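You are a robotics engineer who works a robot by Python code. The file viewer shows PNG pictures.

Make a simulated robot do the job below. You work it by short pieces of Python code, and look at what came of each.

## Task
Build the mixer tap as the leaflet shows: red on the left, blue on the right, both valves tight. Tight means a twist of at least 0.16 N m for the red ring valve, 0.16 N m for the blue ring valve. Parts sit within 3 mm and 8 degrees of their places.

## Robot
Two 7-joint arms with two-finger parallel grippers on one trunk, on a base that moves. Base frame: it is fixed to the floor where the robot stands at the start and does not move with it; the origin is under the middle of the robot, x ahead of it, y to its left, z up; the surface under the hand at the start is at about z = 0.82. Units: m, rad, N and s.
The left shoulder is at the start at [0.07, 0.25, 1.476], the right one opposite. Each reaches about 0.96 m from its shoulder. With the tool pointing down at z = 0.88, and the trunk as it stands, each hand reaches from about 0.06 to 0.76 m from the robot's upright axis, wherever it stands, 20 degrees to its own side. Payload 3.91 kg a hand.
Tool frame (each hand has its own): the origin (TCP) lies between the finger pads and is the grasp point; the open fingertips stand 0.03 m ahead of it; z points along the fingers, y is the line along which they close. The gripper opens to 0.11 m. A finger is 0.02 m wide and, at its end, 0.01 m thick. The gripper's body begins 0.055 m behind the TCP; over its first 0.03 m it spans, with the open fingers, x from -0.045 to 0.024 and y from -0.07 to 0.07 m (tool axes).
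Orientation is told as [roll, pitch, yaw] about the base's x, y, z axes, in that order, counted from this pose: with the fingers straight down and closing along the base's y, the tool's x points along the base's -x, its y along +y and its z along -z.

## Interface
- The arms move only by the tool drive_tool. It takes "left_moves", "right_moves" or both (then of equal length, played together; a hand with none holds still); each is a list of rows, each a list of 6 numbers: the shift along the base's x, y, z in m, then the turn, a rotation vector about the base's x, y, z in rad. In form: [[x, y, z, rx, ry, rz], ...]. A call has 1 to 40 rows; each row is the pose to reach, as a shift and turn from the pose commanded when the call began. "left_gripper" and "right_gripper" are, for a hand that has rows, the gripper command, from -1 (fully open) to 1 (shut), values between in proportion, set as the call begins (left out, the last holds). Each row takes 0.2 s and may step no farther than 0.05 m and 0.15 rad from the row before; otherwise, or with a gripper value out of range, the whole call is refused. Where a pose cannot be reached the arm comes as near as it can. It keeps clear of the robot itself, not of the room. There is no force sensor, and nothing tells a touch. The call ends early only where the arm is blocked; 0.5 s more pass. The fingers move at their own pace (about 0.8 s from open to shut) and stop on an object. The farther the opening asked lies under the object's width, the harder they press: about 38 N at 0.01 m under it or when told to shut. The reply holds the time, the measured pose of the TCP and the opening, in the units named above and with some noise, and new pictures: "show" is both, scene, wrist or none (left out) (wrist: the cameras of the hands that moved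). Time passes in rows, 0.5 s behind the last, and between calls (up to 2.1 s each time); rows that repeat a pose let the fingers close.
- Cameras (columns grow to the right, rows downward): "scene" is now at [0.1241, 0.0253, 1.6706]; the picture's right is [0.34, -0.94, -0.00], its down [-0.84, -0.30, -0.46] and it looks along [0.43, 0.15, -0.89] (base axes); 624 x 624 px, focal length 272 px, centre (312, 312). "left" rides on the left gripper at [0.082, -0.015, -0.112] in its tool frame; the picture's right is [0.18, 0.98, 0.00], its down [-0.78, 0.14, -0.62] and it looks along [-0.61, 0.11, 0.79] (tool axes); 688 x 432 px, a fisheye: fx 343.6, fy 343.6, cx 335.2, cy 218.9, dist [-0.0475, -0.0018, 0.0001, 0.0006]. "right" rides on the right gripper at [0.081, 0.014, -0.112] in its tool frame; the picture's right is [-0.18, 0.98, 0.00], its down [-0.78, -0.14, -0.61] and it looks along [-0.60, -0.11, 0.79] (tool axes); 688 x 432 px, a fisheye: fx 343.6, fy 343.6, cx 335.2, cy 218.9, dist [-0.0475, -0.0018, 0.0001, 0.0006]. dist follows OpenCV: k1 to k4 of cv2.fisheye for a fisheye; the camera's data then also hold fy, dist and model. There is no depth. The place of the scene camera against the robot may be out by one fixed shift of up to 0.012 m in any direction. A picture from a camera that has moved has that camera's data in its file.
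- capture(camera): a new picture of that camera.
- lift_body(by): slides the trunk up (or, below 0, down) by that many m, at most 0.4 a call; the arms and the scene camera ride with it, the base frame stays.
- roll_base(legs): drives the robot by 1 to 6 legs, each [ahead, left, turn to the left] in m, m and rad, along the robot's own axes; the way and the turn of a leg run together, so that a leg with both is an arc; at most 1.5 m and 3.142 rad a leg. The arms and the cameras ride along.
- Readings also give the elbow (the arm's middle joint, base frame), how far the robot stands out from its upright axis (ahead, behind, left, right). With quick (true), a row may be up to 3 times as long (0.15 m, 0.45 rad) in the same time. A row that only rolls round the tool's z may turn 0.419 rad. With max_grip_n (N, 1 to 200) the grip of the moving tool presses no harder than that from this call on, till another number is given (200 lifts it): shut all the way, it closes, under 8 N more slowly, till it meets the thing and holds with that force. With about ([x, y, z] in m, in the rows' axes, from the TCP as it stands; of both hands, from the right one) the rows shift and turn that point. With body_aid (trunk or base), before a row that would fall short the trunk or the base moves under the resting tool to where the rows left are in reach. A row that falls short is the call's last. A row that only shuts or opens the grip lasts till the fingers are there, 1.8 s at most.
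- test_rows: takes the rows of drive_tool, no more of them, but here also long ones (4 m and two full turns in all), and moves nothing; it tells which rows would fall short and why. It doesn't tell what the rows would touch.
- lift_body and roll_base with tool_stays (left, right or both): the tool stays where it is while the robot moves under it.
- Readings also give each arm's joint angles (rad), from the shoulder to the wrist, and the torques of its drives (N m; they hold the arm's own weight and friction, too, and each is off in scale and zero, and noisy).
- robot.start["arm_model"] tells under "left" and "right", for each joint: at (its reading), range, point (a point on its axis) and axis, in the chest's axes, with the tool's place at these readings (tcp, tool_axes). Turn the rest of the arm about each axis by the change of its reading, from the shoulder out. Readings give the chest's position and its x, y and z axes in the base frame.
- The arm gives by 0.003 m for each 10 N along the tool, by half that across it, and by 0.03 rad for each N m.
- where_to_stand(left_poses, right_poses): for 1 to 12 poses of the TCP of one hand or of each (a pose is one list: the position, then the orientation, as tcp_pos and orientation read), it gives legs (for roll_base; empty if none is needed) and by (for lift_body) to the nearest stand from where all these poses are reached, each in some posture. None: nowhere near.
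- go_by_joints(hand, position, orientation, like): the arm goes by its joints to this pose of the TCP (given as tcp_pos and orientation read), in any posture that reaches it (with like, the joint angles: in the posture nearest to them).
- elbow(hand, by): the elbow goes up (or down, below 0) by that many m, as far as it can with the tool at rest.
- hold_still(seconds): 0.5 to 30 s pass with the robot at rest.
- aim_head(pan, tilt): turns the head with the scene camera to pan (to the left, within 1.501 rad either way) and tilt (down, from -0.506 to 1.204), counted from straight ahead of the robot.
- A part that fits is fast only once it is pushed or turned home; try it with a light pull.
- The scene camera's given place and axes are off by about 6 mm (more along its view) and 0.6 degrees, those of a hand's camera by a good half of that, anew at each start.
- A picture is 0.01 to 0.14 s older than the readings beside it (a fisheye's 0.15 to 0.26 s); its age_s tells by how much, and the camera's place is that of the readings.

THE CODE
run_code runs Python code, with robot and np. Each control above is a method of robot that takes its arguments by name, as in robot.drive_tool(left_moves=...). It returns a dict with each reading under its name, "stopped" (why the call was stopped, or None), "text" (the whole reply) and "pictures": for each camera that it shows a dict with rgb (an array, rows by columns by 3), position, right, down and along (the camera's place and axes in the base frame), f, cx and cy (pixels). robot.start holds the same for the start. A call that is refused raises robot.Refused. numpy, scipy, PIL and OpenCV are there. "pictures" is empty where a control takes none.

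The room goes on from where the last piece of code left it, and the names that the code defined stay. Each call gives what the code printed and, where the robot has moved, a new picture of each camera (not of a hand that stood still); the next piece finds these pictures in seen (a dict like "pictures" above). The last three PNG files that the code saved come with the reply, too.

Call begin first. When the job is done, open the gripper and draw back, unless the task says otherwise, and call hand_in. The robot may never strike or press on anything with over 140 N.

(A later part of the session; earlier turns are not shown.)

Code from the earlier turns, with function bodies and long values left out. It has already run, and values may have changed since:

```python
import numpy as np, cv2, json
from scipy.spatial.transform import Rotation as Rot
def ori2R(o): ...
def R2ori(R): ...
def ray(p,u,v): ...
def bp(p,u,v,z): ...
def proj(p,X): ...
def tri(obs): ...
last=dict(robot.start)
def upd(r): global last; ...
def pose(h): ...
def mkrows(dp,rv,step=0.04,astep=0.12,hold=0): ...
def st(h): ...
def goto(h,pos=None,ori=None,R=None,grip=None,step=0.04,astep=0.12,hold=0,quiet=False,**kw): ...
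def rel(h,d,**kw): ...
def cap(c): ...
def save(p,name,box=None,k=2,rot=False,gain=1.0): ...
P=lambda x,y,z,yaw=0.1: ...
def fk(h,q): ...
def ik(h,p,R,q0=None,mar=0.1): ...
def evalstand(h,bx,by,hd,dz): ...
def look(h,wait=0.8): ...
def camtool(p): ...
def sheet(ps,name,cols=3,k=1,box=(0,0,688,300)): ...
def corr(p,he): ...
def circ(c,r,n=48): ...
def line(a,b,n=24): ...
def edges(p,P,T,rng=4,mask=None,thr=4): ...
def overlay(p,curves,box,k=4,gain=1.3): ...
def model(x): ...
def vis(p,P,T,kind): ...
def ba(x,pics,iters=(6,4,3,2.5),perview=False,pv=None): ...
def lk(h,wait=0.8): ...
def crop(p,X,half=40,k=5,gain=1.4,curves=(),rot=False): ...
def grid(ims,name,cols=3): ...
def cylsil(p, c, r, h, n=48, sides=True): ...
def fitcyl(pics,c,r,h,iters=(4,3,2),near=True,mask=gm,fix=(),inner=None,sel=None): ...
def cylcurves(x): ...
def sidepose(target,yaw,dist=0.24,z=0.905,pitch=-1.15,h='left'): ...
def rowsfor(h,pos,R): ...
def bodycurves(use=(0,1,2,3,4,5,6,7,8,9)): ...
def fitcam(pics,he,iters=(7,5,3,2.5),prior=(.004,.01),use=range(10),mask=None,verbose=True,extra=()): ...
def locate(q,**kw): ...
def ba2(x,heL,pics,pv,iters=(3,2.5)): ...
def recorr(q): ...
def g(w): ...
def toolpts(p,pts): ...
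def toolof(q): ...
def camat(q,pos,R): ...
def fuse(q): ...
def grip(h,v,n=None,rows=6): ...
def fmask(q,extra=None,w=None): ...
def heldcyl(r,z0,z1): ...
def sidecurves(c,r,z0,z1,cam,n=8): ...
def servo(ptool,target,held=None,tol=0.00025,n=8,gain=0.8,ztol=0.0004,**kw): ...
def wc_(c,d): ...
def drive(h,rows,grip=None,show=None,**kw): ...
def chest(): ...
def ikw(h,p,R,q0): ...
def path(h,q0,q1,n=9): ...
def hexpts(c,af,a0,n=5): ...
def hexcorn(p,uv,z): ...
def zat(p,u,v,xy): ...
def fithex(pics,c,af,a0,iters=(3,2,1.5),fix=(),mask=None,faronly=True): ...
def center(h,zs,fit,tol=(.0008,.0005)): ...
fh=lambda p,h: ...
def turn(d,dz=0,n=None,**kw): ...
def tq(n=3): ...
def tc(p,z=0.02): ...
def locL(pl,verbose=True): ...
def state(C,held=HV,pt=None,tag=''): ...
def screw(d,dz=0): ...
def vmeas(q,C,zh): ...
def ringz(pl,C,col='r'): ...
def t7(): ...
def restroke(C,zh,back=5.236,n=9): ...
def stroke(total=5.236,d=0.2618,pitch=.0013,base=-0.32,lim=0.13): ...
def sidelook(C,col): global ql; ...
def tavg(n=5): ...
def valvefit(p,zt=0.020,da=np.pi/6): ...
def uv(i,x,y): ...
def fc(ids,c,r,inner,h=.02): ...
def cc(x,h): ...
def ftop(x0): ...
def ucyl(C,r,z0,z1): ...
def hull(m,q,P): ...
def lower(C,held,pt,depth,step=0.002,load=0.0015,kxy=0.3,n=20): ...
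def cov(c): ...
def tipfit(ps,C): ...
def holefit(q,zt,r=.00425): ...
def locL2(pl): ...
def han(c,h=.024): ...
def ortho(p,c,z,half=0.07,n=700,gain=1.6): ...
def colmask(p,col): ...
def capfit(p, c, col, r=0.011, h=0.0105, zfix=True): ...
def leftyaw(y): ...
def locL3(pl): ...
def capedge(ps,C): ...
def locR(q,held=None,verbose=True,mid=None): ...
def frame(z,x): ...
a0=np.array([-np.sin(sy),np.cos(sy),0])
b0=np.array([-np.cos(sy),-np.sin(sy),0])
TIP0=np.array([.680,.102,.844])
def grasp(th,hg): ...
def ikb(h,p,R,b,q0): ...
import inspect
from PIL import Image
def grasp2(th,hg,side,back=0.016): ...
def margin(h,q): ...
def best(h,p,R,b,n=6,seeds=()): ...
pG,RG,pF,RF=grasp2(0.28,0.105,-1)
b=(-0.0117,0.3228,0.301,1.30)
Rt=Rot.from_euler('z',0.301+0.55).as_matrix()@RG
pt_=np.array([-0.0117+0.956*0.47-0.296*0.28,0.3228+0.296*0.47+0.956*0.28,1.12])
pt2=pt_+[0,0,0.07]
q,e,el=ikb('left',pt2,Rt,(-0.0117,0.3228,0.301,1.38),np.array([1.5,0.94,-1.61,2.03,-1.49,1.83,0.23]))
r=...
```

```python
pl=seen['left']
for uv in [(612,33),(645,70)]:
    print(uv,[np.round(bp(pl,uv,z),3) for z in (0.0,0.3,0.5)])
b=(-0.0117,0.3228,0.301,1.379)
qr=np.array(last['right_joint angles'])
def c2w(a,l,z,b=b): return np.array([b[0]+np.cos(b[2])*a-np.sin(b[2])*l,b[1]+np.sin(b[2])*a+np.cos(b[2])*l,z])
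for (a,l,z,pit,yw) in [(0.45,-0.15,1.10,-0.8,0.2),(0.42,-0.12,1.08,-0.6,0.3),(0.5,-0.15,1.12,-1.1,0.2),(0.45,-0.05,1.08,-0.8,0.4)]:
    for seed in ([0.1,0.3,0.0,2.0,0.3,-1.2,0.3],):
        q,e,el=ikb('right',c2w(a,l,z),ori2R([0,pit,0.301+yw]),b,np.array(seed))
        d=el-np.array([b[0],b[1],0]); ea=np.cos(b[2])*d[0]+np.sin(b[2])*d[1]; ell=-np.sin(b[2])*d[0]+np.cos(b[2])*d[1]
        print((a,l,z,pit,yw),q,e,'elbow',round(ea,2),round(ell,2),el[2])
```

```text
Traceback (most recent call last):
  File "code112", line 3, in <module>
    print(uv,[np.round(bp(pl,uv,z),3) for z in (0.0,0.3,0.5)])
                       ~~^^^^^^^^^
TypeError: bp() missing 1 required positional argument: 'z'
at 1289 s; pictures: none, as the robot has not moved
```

```python
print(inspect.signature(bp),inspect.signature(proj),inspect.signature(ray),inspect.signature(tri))
pl=seen['left']
for uv in [(612,33),(645,70)]:
    print(uv,[np.round(bp(pl,uv[0],uv[1],z),3) for z in (0.0,0.3,0.5)])
b=(-0.0117,0.3228,0.301,1.379)
qr=np.array(last['right_joint angles'])
def c2w(a,l,z,b=b): return np.array([b[0]+np.cos(b[2])*a-np.sin(b[2])*l,b[1]+np.sin(b[2])*a+np.cos(b[2])*l,z])
for (a,l,z,pit,yw) in [(0.45,-0.15,1.10,-0.8,0.2),(0.42,-0.12,1.08,-0.6,0.3),(0.5,-0.15,1.12,-1.1,0.2),(0.45,-0.05,1.08,-0.8,0.4)]:
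    for seed in ([0.1,0.3,0.0,2.0,0.3,-1.2,0.3],):
        q,e,el=ikb('right',c2w(a,l,z),ori2R([0,pit,0.301+yw]),b,np.array(seed))
        d=el-np.array([b[0],b[1],0]); ea=np.cos(b[2])*d[0]+np.sin(b[2])*d[1]; ell=-np.sin(b[2])*d[0]+np.cos(b[2])*d[1]
        print((a,l,z,pit,yw),q,e,'elbow',round(ea,2),round(ell,2),el[2])
```

```text
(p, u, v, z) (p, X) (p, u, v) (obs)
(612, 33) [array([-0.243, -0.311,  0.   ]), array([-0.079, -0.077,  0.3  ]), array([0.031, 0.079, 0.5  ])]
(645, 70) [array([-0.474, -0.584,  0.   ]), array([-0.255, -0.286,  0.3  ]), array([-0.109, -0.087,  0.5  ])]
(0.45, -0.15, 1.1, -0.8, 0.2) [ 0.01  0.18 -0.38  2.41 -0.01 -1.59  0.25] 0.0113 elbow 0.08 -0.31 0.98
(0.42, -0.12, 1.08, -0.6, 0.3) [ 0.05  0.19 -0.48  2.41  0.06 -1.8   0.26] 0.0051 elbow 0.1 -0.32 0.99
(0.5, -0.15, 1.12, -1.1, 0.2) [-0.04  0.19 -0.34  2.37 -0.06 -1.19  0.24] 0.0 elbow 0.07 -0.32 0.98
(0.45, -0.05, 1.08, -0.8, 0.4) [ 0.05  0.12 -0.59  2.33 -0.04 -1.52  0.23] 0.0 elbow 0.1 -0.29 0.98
at 1289 s; pictures: none, as the robot has not moved
```

```python
p_=c2w(0.5,-0.15,1.14); o_=[0,-1.05,0.5]
q,e,el=ikb('right',p_,ori2R(o_),b,np.array([-0.04,0.19,-0.34,2.37,-0.06,-1.19,0.24])); print(q,e,el)
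r=robot.go_by_joints(hand='right',position=p_.tolist(),orientation=o_,like=q.tolist()); upd(r); print(r['stopped'],r['right_joint angles'],r['right_elbow'],r['stands out'])
def legto(x,y,hd):
    bx,by,bh=last['robot x, y, heading']; dx,dy=x-bx,y-by
    return [float(np.cos(bh)*dx+np.sin(bh)*dy),float(-np.sin(bh)*dx+np.cos(bh)*dy),0.0],[0.0,0.0,float(hd-bh)]
if r['stands out'][3]<0.48:
    l1,l2=legto(0.01,0.08,-0.55); print(l1,l2)
    r=robot.roll_base(legs=[l1,l2]); upd(r); print(r['text'])
cmd={h:pose(h) for h in('left','right')}
```

```text
[ 0.03  0.17 -0.34  2.4  -0.03 -1.34  0.23] 0.0 [0.17 0.05 0.99]
None [0.557, 0.785, -1.007, 2.423, 0.005, -1.368, 1.072] [0.3657, -0.1091, 1.1319] [0.579, 0.29, 0.638, 0.603]
at 1292 s; pictures: scene, right
```

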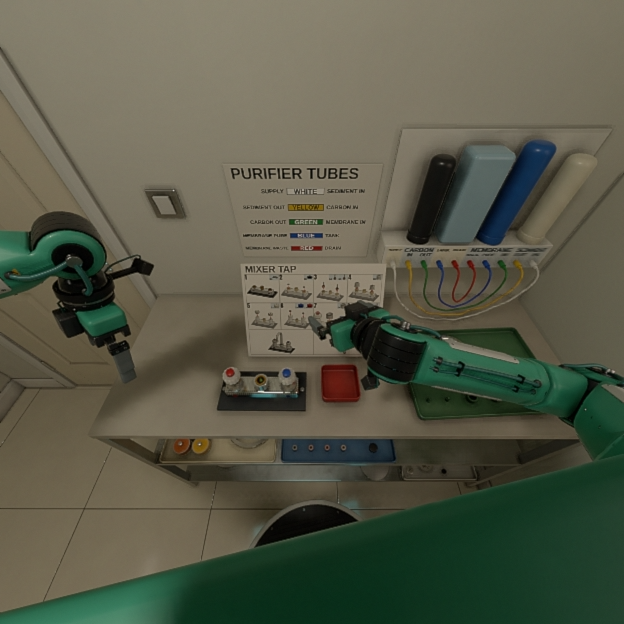

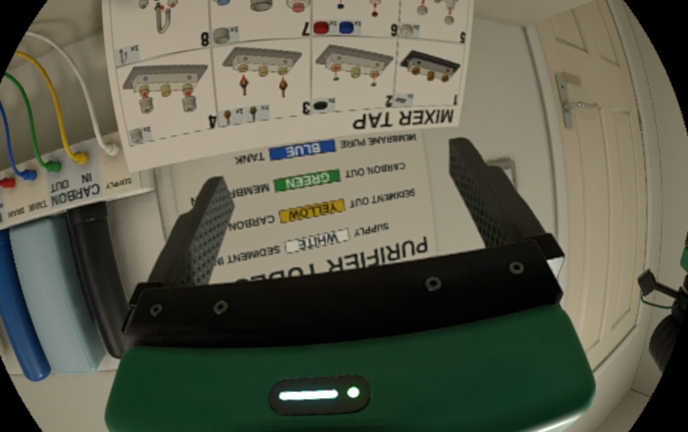

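```python
r=robot.elbow(hand='right',by=-0.14); upd(r); print(r['stopped'],r['right_joint angles'],r['right_elbow'],r['stands out'])
if r['stands out'][3]<0.48:
    l1,l2=legto(0.01,0.08,-0.55); print(l1,l2)
    r=robot.roll_base(legs=[l1,l2]); upd(r); print(r['text'])
cmd={h:pose(h) for h in('left','right')}
```

```text
None [0.077, 0.297, -0.429, 2.423, -0.038, -1.36, 0.375] [0.2063, 0.0124, 0.9947] [0.579, 0.29, 0.638, 0.434]
[-0.051259847300913694, -0.2383173473641543, 0.0] [0.0, 0.0, -0.851]
clock: 1297.4
left_tcp_pos: [0.5597, 0.0713, 1.1885]
left_orientation: [0.006, -0.28, 1.706]
left_gripper_width: 0.1102
left_joint angles: [1.649, 0.956, -1.679, 2.065, -1.485, 1.782, 0.232]
left_joint torques: [20.97, -0.75, 7.73, 0.08, 0.0, 0.3, 0.1]
left_elbow: [0.5758, 0.3891, 1.3949]
right_tcp_pos: [0.3588, -0.3111, 1.1402]
right_orientation: [-0.001, -1.047, -0.352]
right_gripper_width: 0.1098
right_joint angles: [0.077, 0.297, -0.426, 2.423, -0.035, -1.358, 0.377]
right_joint torques: [5.01, 3.52, 2.2, 6.05, -0.13, 0.83, -0.37]
right_elbow: [-0.0782, -0.2896, 0.9954]
trunk travel left (down, up): [-0.814, 0.126]
robot x, y, heading: [0.0078, 0.0788, -0.554]
stands out: [0.578, 0.29, 0.639, 0.433]
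chest position: [0.015, 0.0744, 1.3796]
chest axes: [[0.8496, -0.5274, -0.0028], [0.5274, 0.8496, -0.001], [0.0029, -0.0006, 1.0]]
head pan, tilt: [-0.201, 0.85]
at 1297 s; pictures: scene, right, left
```

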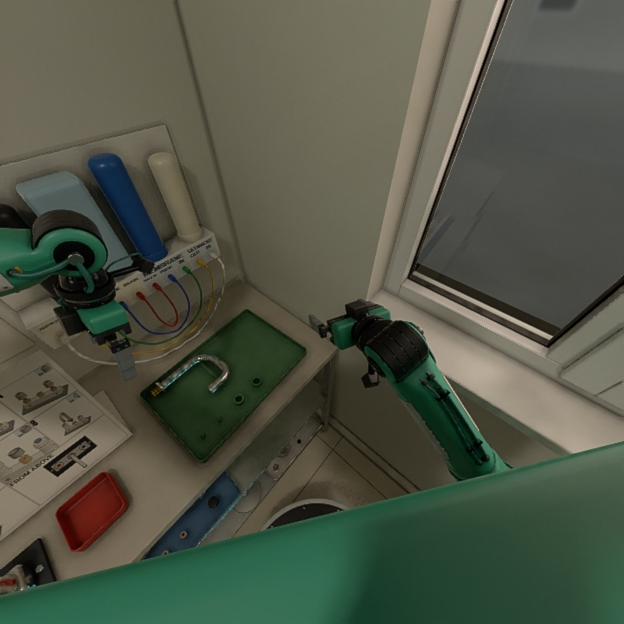

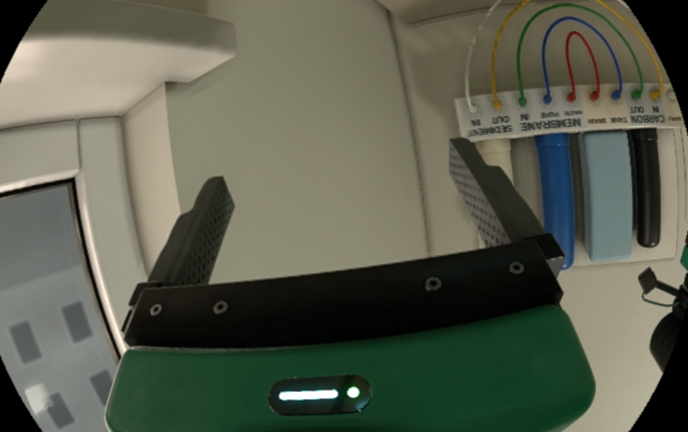

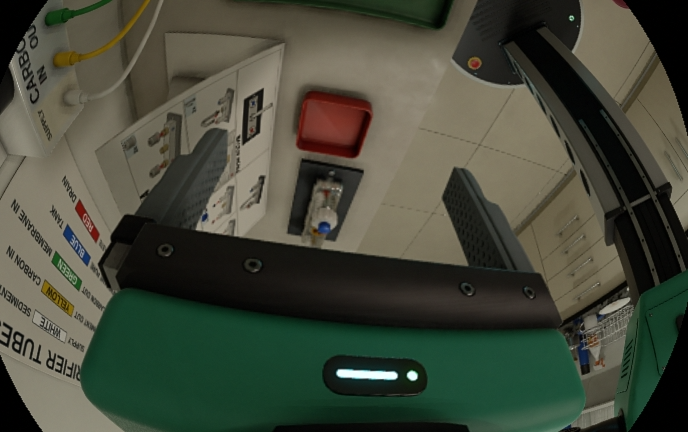

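```python
pl,pr,ps=seen['left'],seen['right'],seen['scene']
for nm,a,b_ in [('white',(73,97),(672,96)),('yellow',(63,59),(656,95)),('green',(54,18),(638,95))]:
    print(nm,tri([(pl,*a),(pr,*b_)]))
r=robot.aim_head(pan=0.45,tilt=0.8); upd(r)
ps2=r['pictures']['scene']
Image.fromarray(ps2['rgb']).resize((1248,1248),Image.LANCZOS).save('s.png')
# white tube plane test
for uv in [(155,5),(140,45),(120,80),(100,95)]:
    d=ray(pl,*uv); d=d[1] if isinstance(d,tuple) else d
    o=np.array(pl['position'])
    print(uv,[np.round(o+d*(x-o[0])/d[0],3) for x in (0.76,0.8,0.84)])
```

```text
white (array([0.8131, 0.1664, 1.0448]), [array([-0.7, -1.3]), array([0.7, 0.1])])
yellow (array([0.8195, 0.1228, 1.0429]), [array([0.1, 0.1]), array([-0.1,  0. ])])
green (array([0.8258, 0.0772, 1.0427]), [array([0.6, 0.9]), array([-0.6,  0.1])])
(155, 5) [array([0.76 , 0.104, 0.948]), array([0.8  , 0.137, 0.871]), array([0.84 , 0.169, 0.794])]
(140, 45) [array([0.76 , 0.139, 0.98 ]), array([0.8 , 0.18, 0.91]), array([0.84 , 0.221, 0.841])]
(120, 80) [array([0.76 , 0.156, 1.024]), array([0.8  , 0.201, 0.965]), array([0.84 , 0.245, 0.906])]
(100, 95) [array([0.76 , 0.147, 1.061]), array([0.8  , 0.19 , 1.011]), array([0.84 , 0.232, 0.961])]
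at 1299 s; pictures: scene, s.png
```

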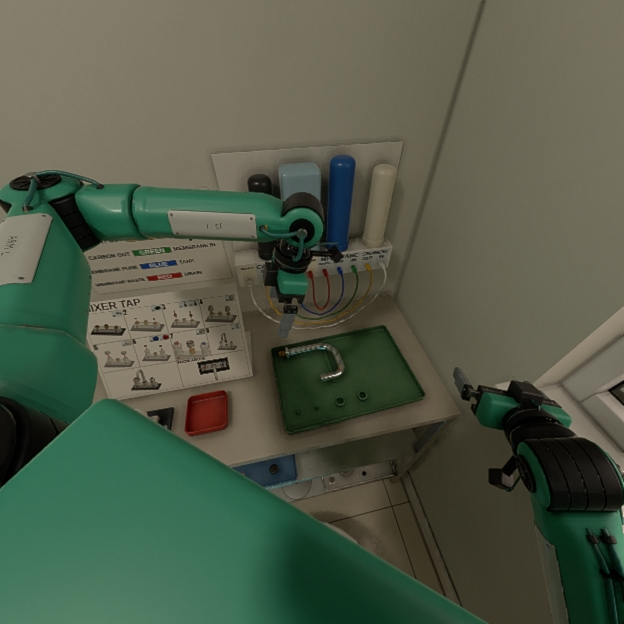

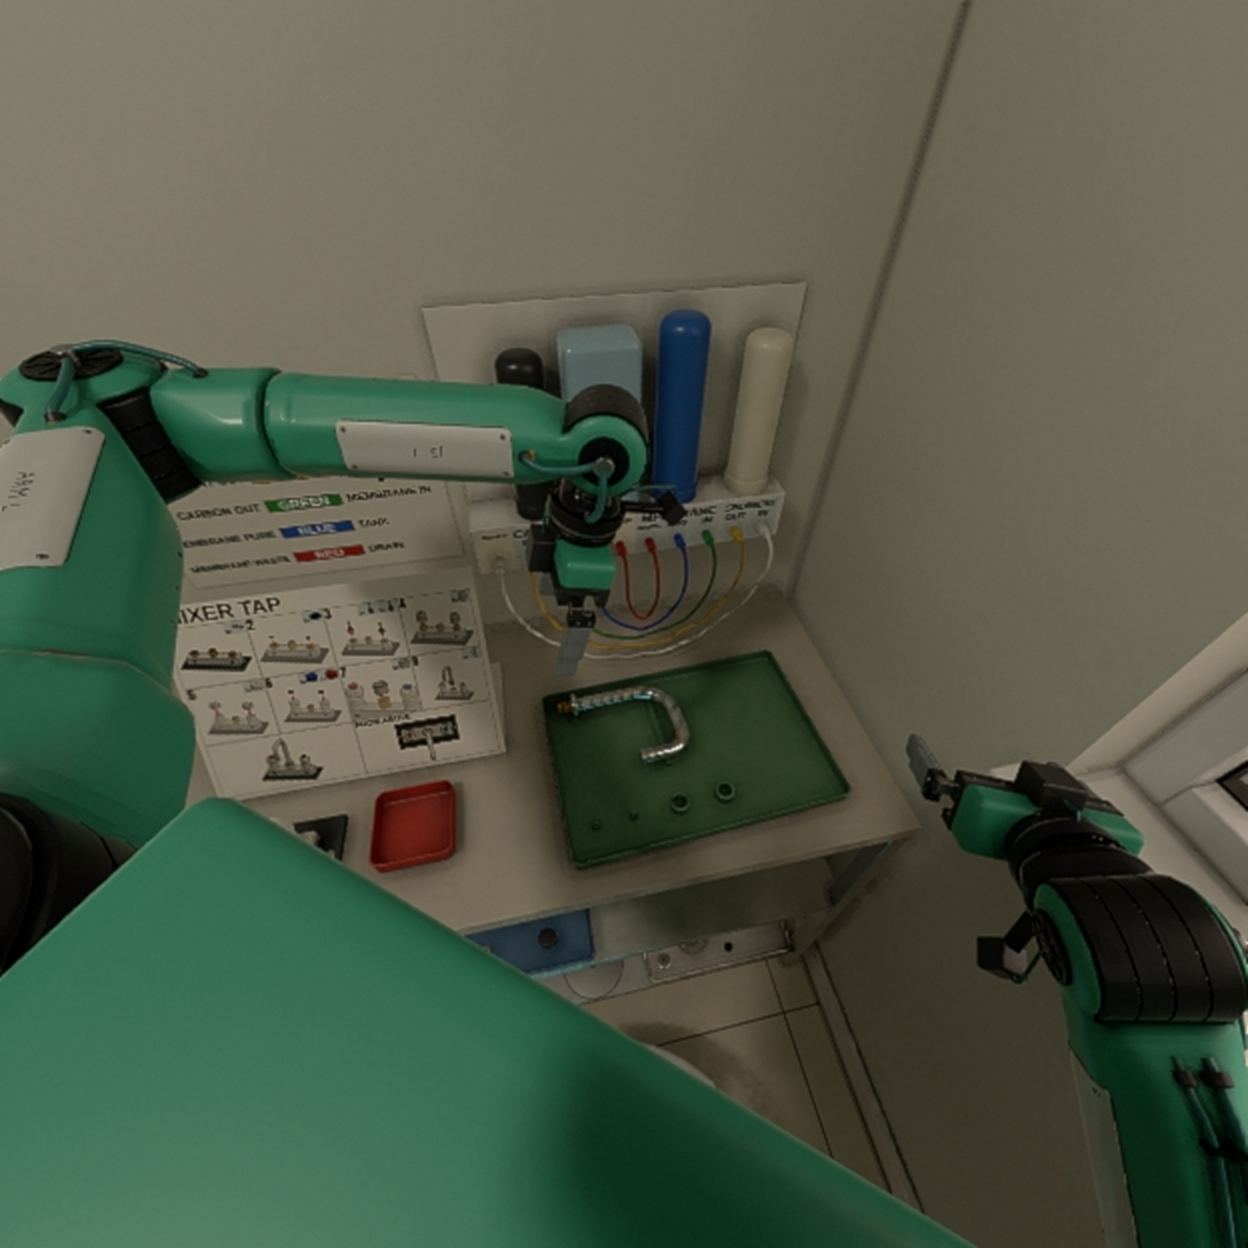

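```python
cmd={h:pose(h) for h in('left','right')}
goto('left',[0.66,-0.05,1.08],R=RG,grip=g(0.07))
r=robot.lift_body(by=-0.04); upd(r); cmd={h:pose(h) for h in('left','right')}
print(last['left_elbow'],last['left_joint angles'])
goto('left',[0.69,-0.09,0.98],R=RG)
print(last['left_elbow'],last['left_joint angles'])
qa=lk('left')
def spoutcurves(TIP,a,b,L=0.14):
    n=np.cross(a,b)
    cs=[]
    for s,rr in [(0.0,0.010),(0.022,0.0185),(0.027,0.0185),(0.027,0.010)]:
        t=np.linspace(0,2*np.pi,60)[:,None]
        cs.append(TIP-a*s+rr*(np.cos(t)*b+np.sin(t)*n))
    for sg in (1,-1):
        cs.append(TIP-a*np.linspace(0.03,L,30)[:,None]+sg*0.010*b)
    return cs
im=crop(qa,TIP0-0.07*a0,half=110,k=4,gain=1.3,curves=spoutcurves(TIP0,a0,b0))
im0=crop(qa,TIP0-0.07*a0,half=110,k=4,gain=1.3)
grid([im0,im],'a.png',cols=2)
```

```text
left pos [0.6591, -0.0525, 1.0789] ori [0.008, -0.282, 1.708] w 0.0701 cmd [ 0.66 -0.05  1.08] [ 0.     -0.28    1.7138] t 1300.4
[0.5995, 0.2517, 1.3067] [1.484, 0.607, -1.737, 1.491, -1.623, 1.632, 0.019]
left pos [0.6903, -0.0903, 0.9808] ori [0.0, -0.286, 1.71] w 0.0701 cmd [ 0.69 -0.09  0.98] [ 0.     -0.28    1.7138] t 1302.4
[0.5931, 0.1991, 1.2734] [1.4, 0.463, -1.751, 1.225, -1.658, 1.56, -0.089]
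at 1303 s; pictures: scene, right, left, a.png
```

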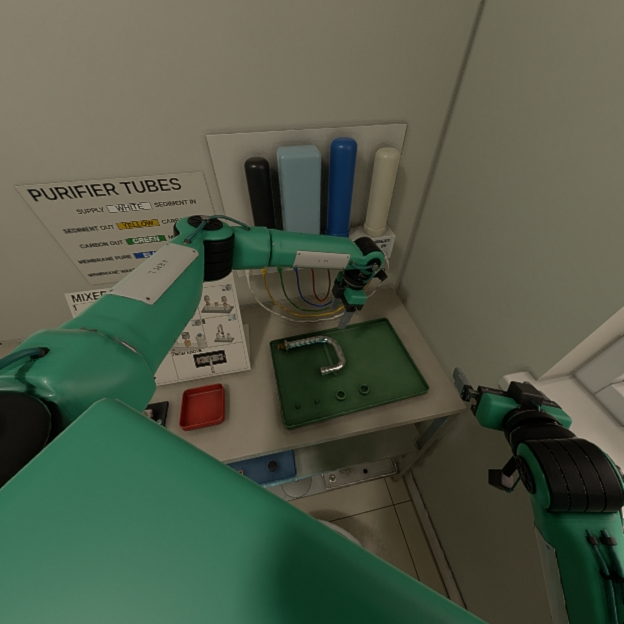

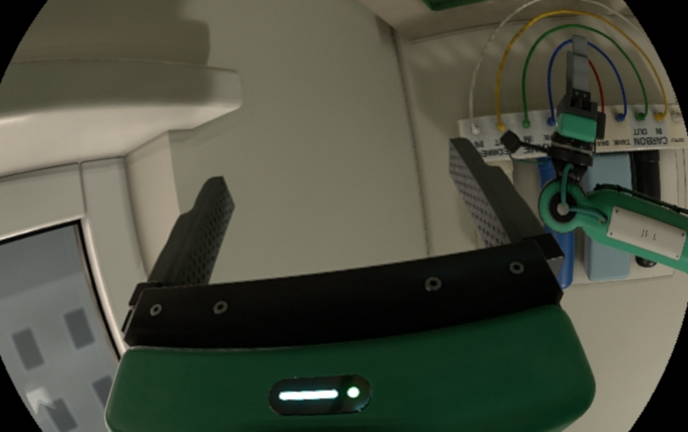

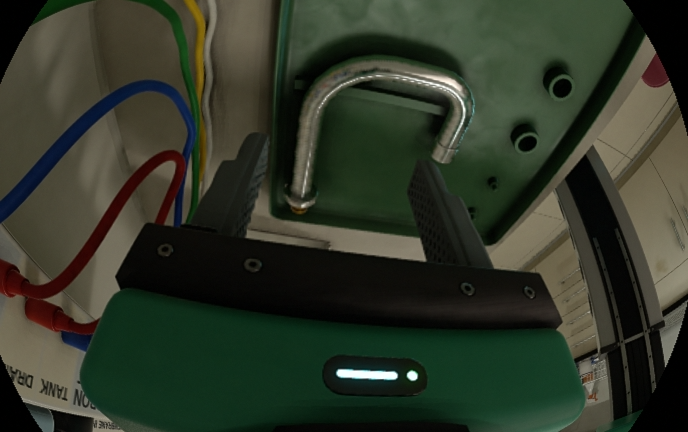

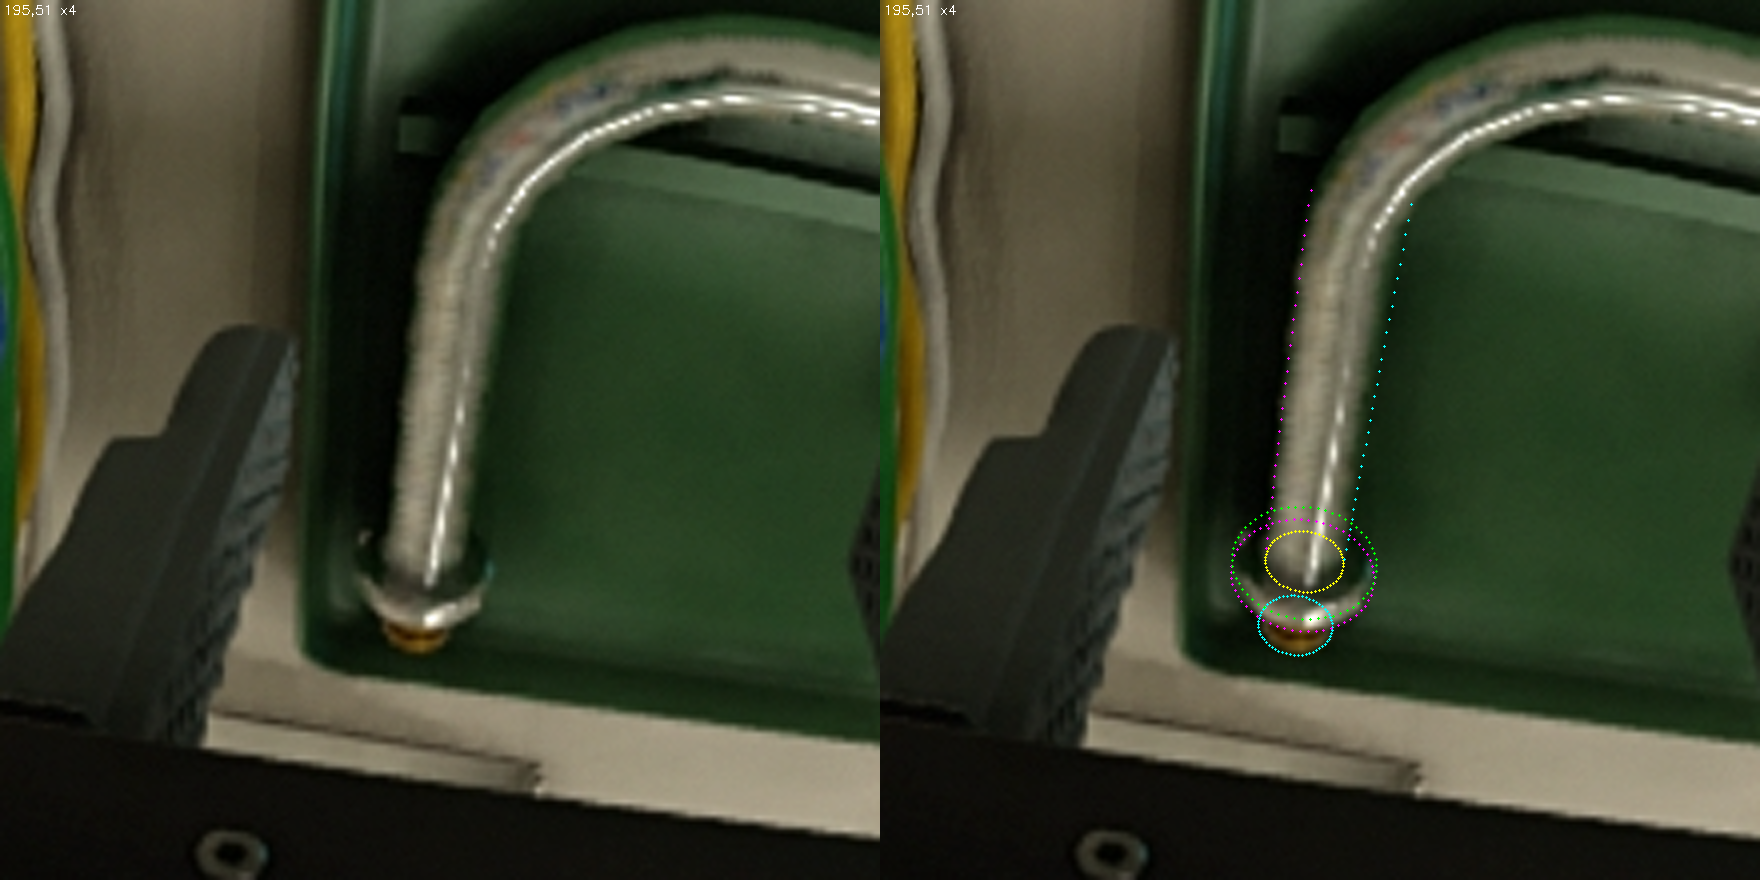

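```python
pG,RG,pF,RF=grasp2(0.28,0.103,-1,back=0.018)
zt=RG[:,2]
goto('left',pG-0.06*zt,R=RG,grip=g(0.030))
qb=lk('left')
o1=ortho(qa,np.array([0.68,0.02]),0.844,half=0.10,n=800)
o2=ortho(qb,np.array([0.68,0.02]),0.844,half=0.10,n=800)
grid([o1,o2],'o.png',cols=2)
im=crop(qb,TIP0-0.08*a0,half=110,k=4,gain=1.3,curves=spoutcurves(TIP0,a0,b0,0.125))
im0=crop(qb,TIP0-0.08*a0,half=110,k=4,gain=1.3)
grid([im0,im],'a.png',cols=2)
print(last['left_elbow'],last['left_joint angles'])
```

```text
left pos [0.6962, -0.0231, 0.9208] ori [0.001, -0.284, 1.72] w 0.0302 cmd [ 0.6978 -0.0213  0.919 ] [ 0.     -0.28    1.7138] t 1304.9
[0.5914, 0.2505, 1.2505] [1.319, 0.583, -1.785, 1.281, -1.717, 1.454, -0.113]
at 1306 s; pictures: scene, left, o.png, a.png
```

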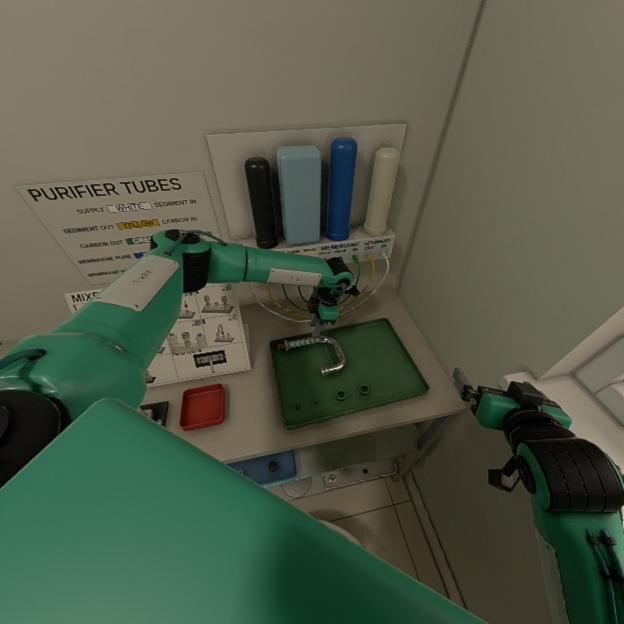

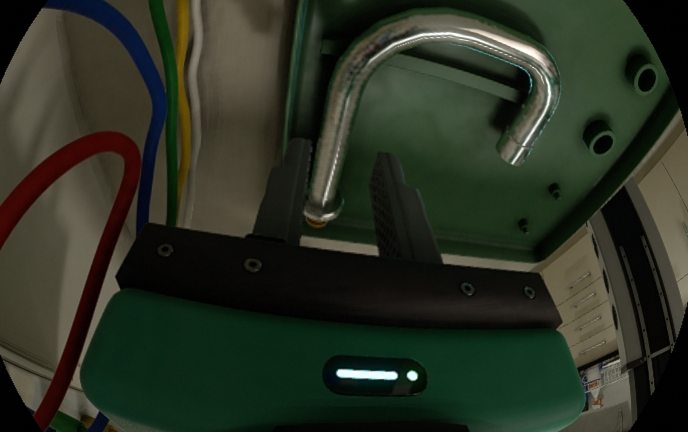

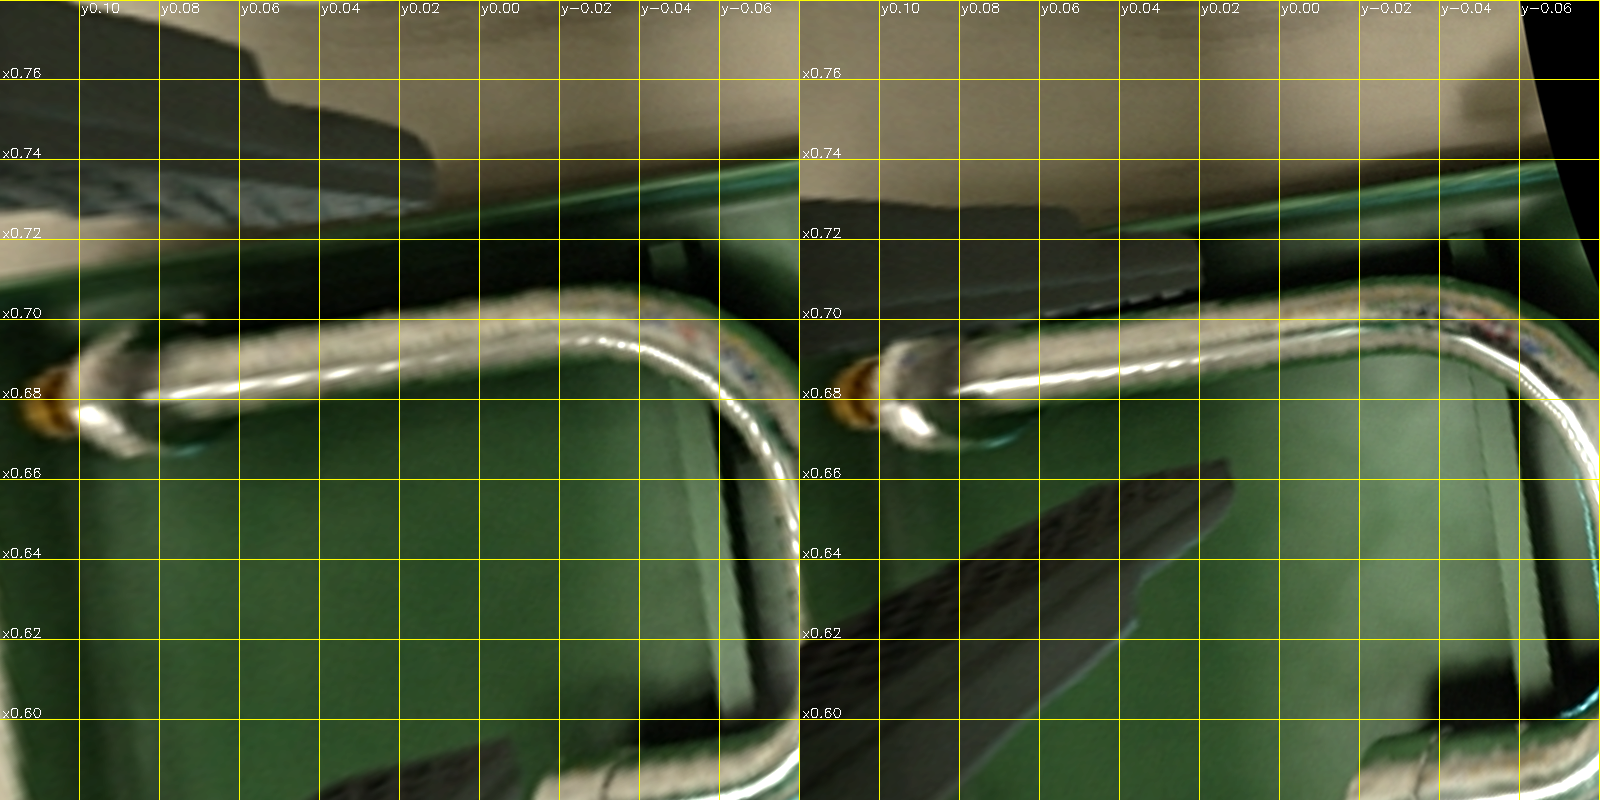

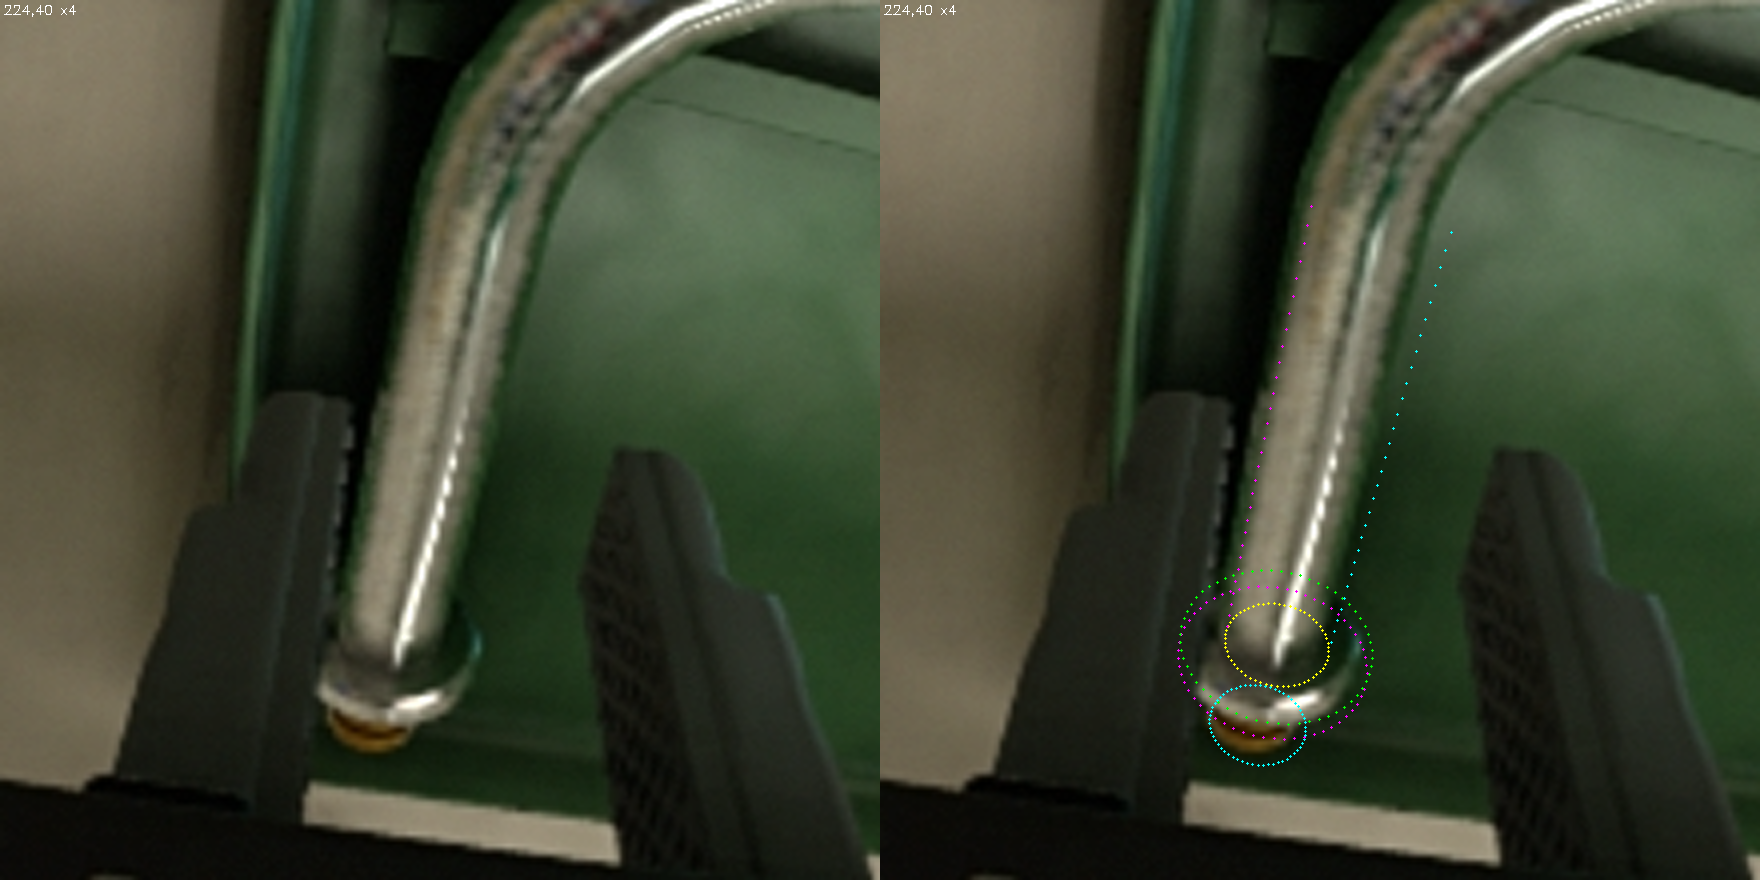

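```python
TIP0=np.array([0.6812,0.102,0.8435])
pG,RG,pF,RF=grasp2(0.28,0.103,-1,back=0.018)
goto('left',pG-0.026*zt,R=RG,grip=g(0.0265),step=0.02,hold=2)
qc=lk('left')
print('tool',np.round(qc['tool'][0],4) if isinstance(qc['tool'],(tuple,list)) else qc['tool'],'pG',np.round(pG-0.026*zt,4))
im=crop(qc,TIP0-0.09*a0,half=110,k=4,gain=1.3,curves=spoutcurves(TIP0,a0,b0,0.125))
im0=crop(qc,TIP0-0.09*a0,half=110,k=4,gain=1.3)
grid([im0,im],'a.png',cols=2)
```

```text
left pos [0.6988, -0.0133, 0.8852] ori [0.003, -0.284, 1.718] w 0.027 cmd [ 0.6976 -0.012   0.8858] [ 0.     -0.28    1.7138] t 1306.6
Traceback (most recent call last):
  File "code119", line 5, in <module>
    print('tool',np.round(qc['tool'][0],4) if isinstance(qc['tool'],(tuple,list)) else qc['tool'],'pG',np.round(pG-0.026*zt,4))
                                                         ~~^^^^^^^^
KeyError: 'tool'
at 1307 s; pictures: scene, left
```

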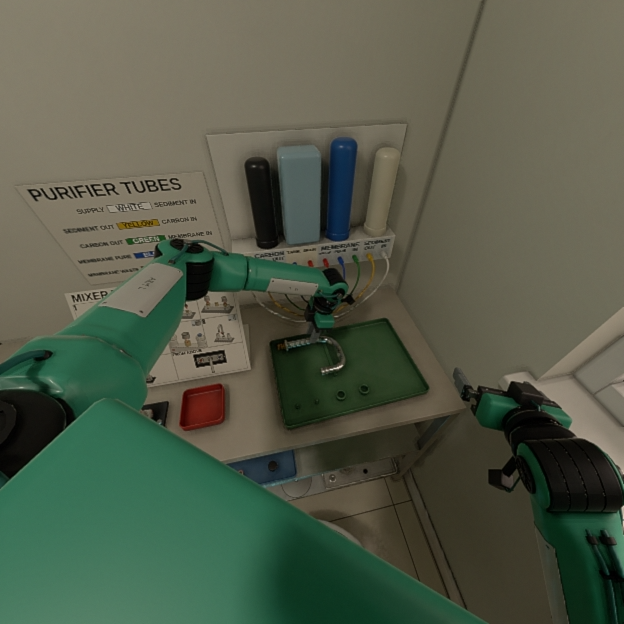

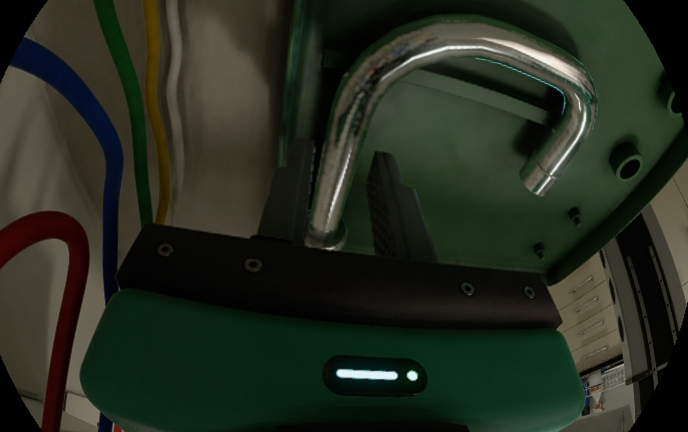

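```python
print(qc.keys())
T=toolof(qc); print(T)
im=crop(qc,TIP0-0.09*a0,half=110,k=4,gain=1.5,curves=spoutcurves(TIP0,a0,b0,0.125))
im0=crop(qc,TIP0-0.09*a0,half=110,k=4,gain=1.5)
grid([im0,im],'a.png',cols=2)
```

```text
dict_keys(['position', 'right', 'down', 'along', 'f', 'cx', 'cy', 'fy', 'dist', 'model', 'age_s', 'rgb', 'tcp', 'R', 'hand', 'w', 'q', 'raw', 'cmd'])
(array([ 0.6969, -0.0115,  0.8853]), array([[ 0.1407, -0.9891, -0.0438],
       [-0.9497, -0.1474,  0.2764],
       [-0.2798,  0.0027, -0.96  ]]))
at 1307 s; pictures: a.png
```

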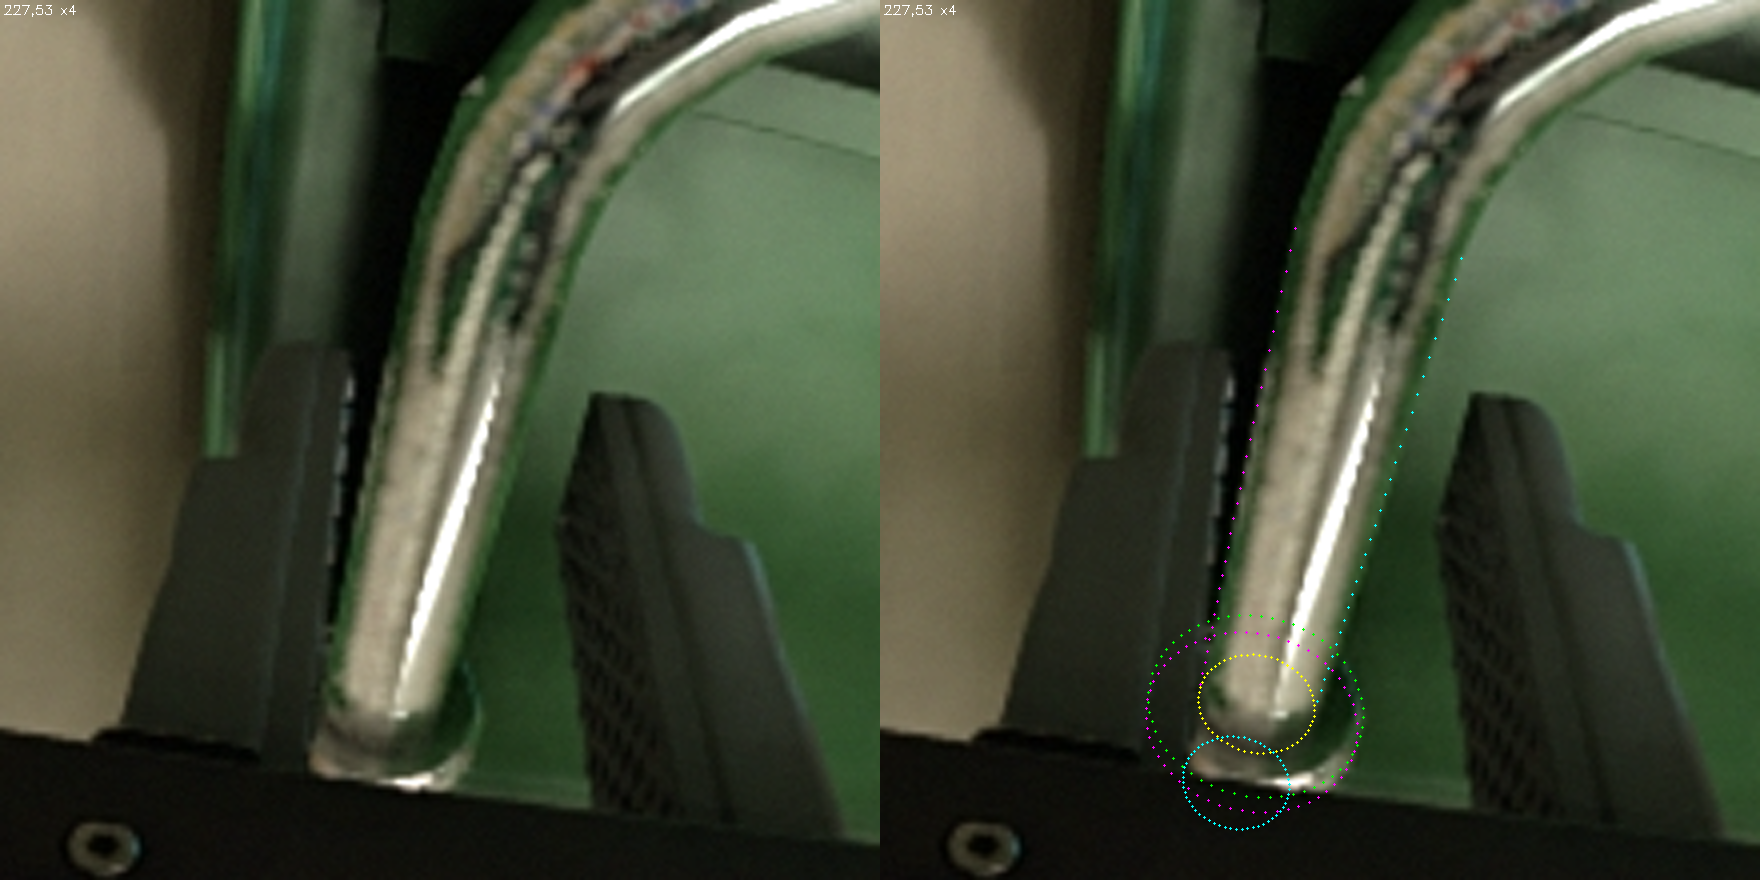

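```python
goto('left',pG-0.010*zt-[0.0004,0,0],R=RG,step=0.008,hold=1)
goto('left',pG-[0.0004,0,0],R=RG,step=0.005,hold=2)
qd=lk('left'); print(np.round(toolof(qd)[0],4),np.round(pG,4),last['left_joint torques'])
im=crop(qd,TIP0-0.10*a0,half=110,k=4,gain=1.5,curves=spoutcurves(TIP0,a0,b0,0.125))
im0=crop(qd,TIP0-0.10*a0,half=110,k=4,gain=1.5)
grid([im0,im],'a.png',cols=2)
```

```text
left pos [0.6977, -0.0082, 0.8696] ori [0.004, -0.285, 1.718] w 0.027 cmd [ 0.6966 -0.0076  0.8704] [ 0.     -0.28    1.7138] t 1308.3
left pos [0.6978, -0.0052, 0.8622] ori [0.002, -0.283, 1.721] w 0.027 cmd [ 0.6962 -0.0049  0.8608] [ 0.     -0.28    1.7138] t 1309.4
[ 0.6965 -0.0035  0.8617] [ 0.6966 -0.0049  0.8608] [28.23, 2.32, 6.59, 1.45, -0.04, 0.46, 0.14]
at 1310 s; pictures: scene, left, a.png
```

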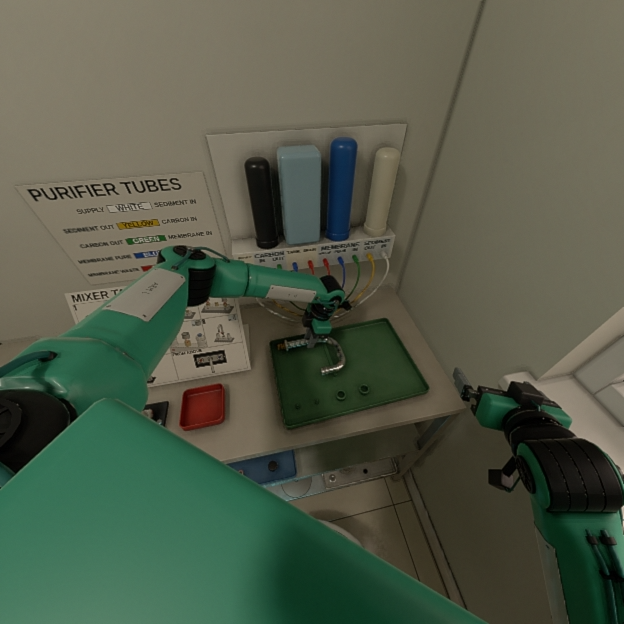

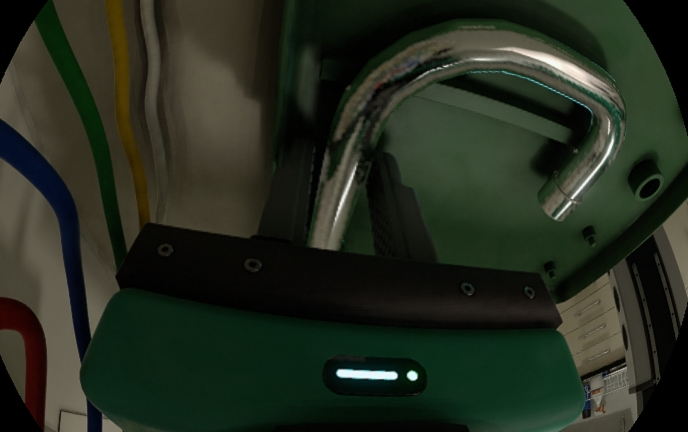

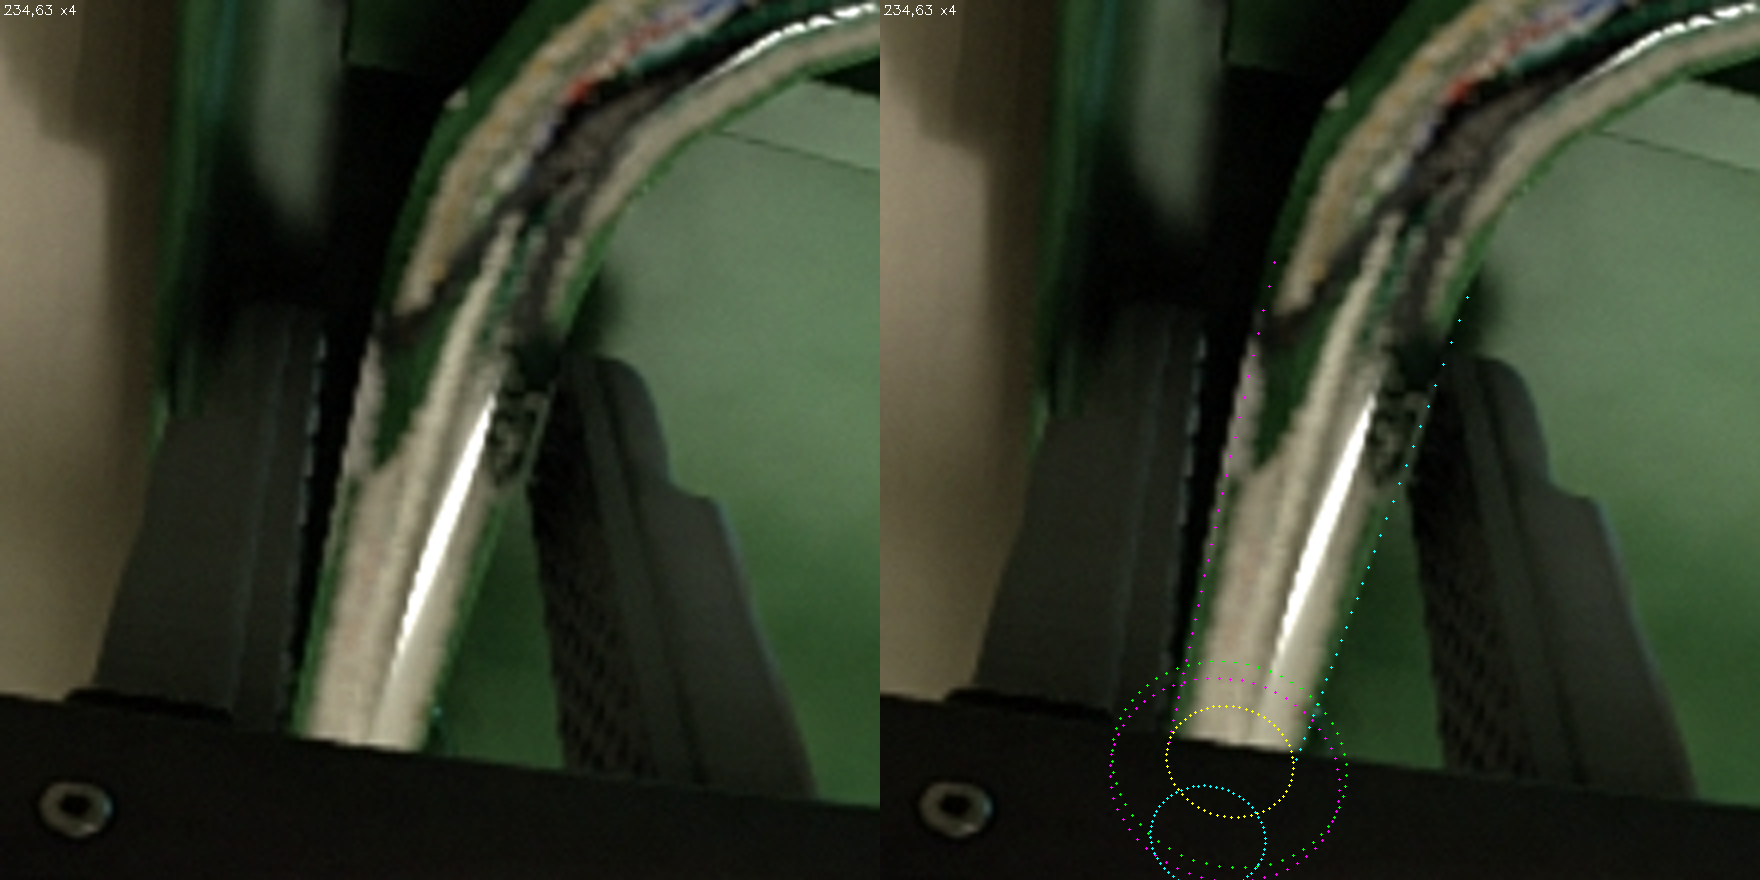

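```python
grip('left',1,10,rows=7); st('left')
grip('left',1,200,rows=4); st('left')
qe=lk('left'); Tg=toolof(qe); print(np.round(Tg[0],4))
rel('left',[0,0,0.004],step=0.002); rel('left',[-0.002,0,0.02],step=0.007,hold=2)
qf=lk('left')
def raw(q,x0,y0,x1,y1,k=3,gain=1.4):
    a=np.clip(q['rgb'][y0:y1,x0:x1].astype(float)*gain,0,255).astype(np.uint8)
    return np.array(Image.fromarray(a).resize(((x1-x0)*k,(y1-y0)*k),Image.LANCZOS))
Image.fromarray(np.vstack([raw(qe,240,0,660,260),raw(qf,240,0,660,260)])).save('a.png')
```

```text
width 0.0199
left pos [0.6979, -0.0055, 0.8621] ori [0.005, -0.286, 1.715] w 0.0199 cmd [ 0.6962 -0.0049  0.8608] [ 0.     -0.28    1.7138] t 1312.4
width 0.0189
left pos [0.6978, -0.0056, 0.8621] ori [-0.002, -0.282, 1.715] w 0.0189 cmd [ 0.6962 -0.0049  0.8608] [ 0.     -0.28    1.7138] t 1313.3
[ 0.6967 -0.0046  0.8607]
left pos [0.6973, -0.0064, 0.8645] ori [-0.003, -0.284, 1.717] w 0.0189 cmd [ 0.6962 -0.0049  0.8648] [ 0.     -0.28    1.7138] t 1314.9
left pos [0.6953, -0.0057, 0.8851] ori [-0.002, -0.283, 1.719] w 0.0189 cmd [ 0.6942 -0.0049  0.8848] [ 0.     -0.28    1.7138] t 1316.0
at 1317 s; pictures: scene, left, a.png
```

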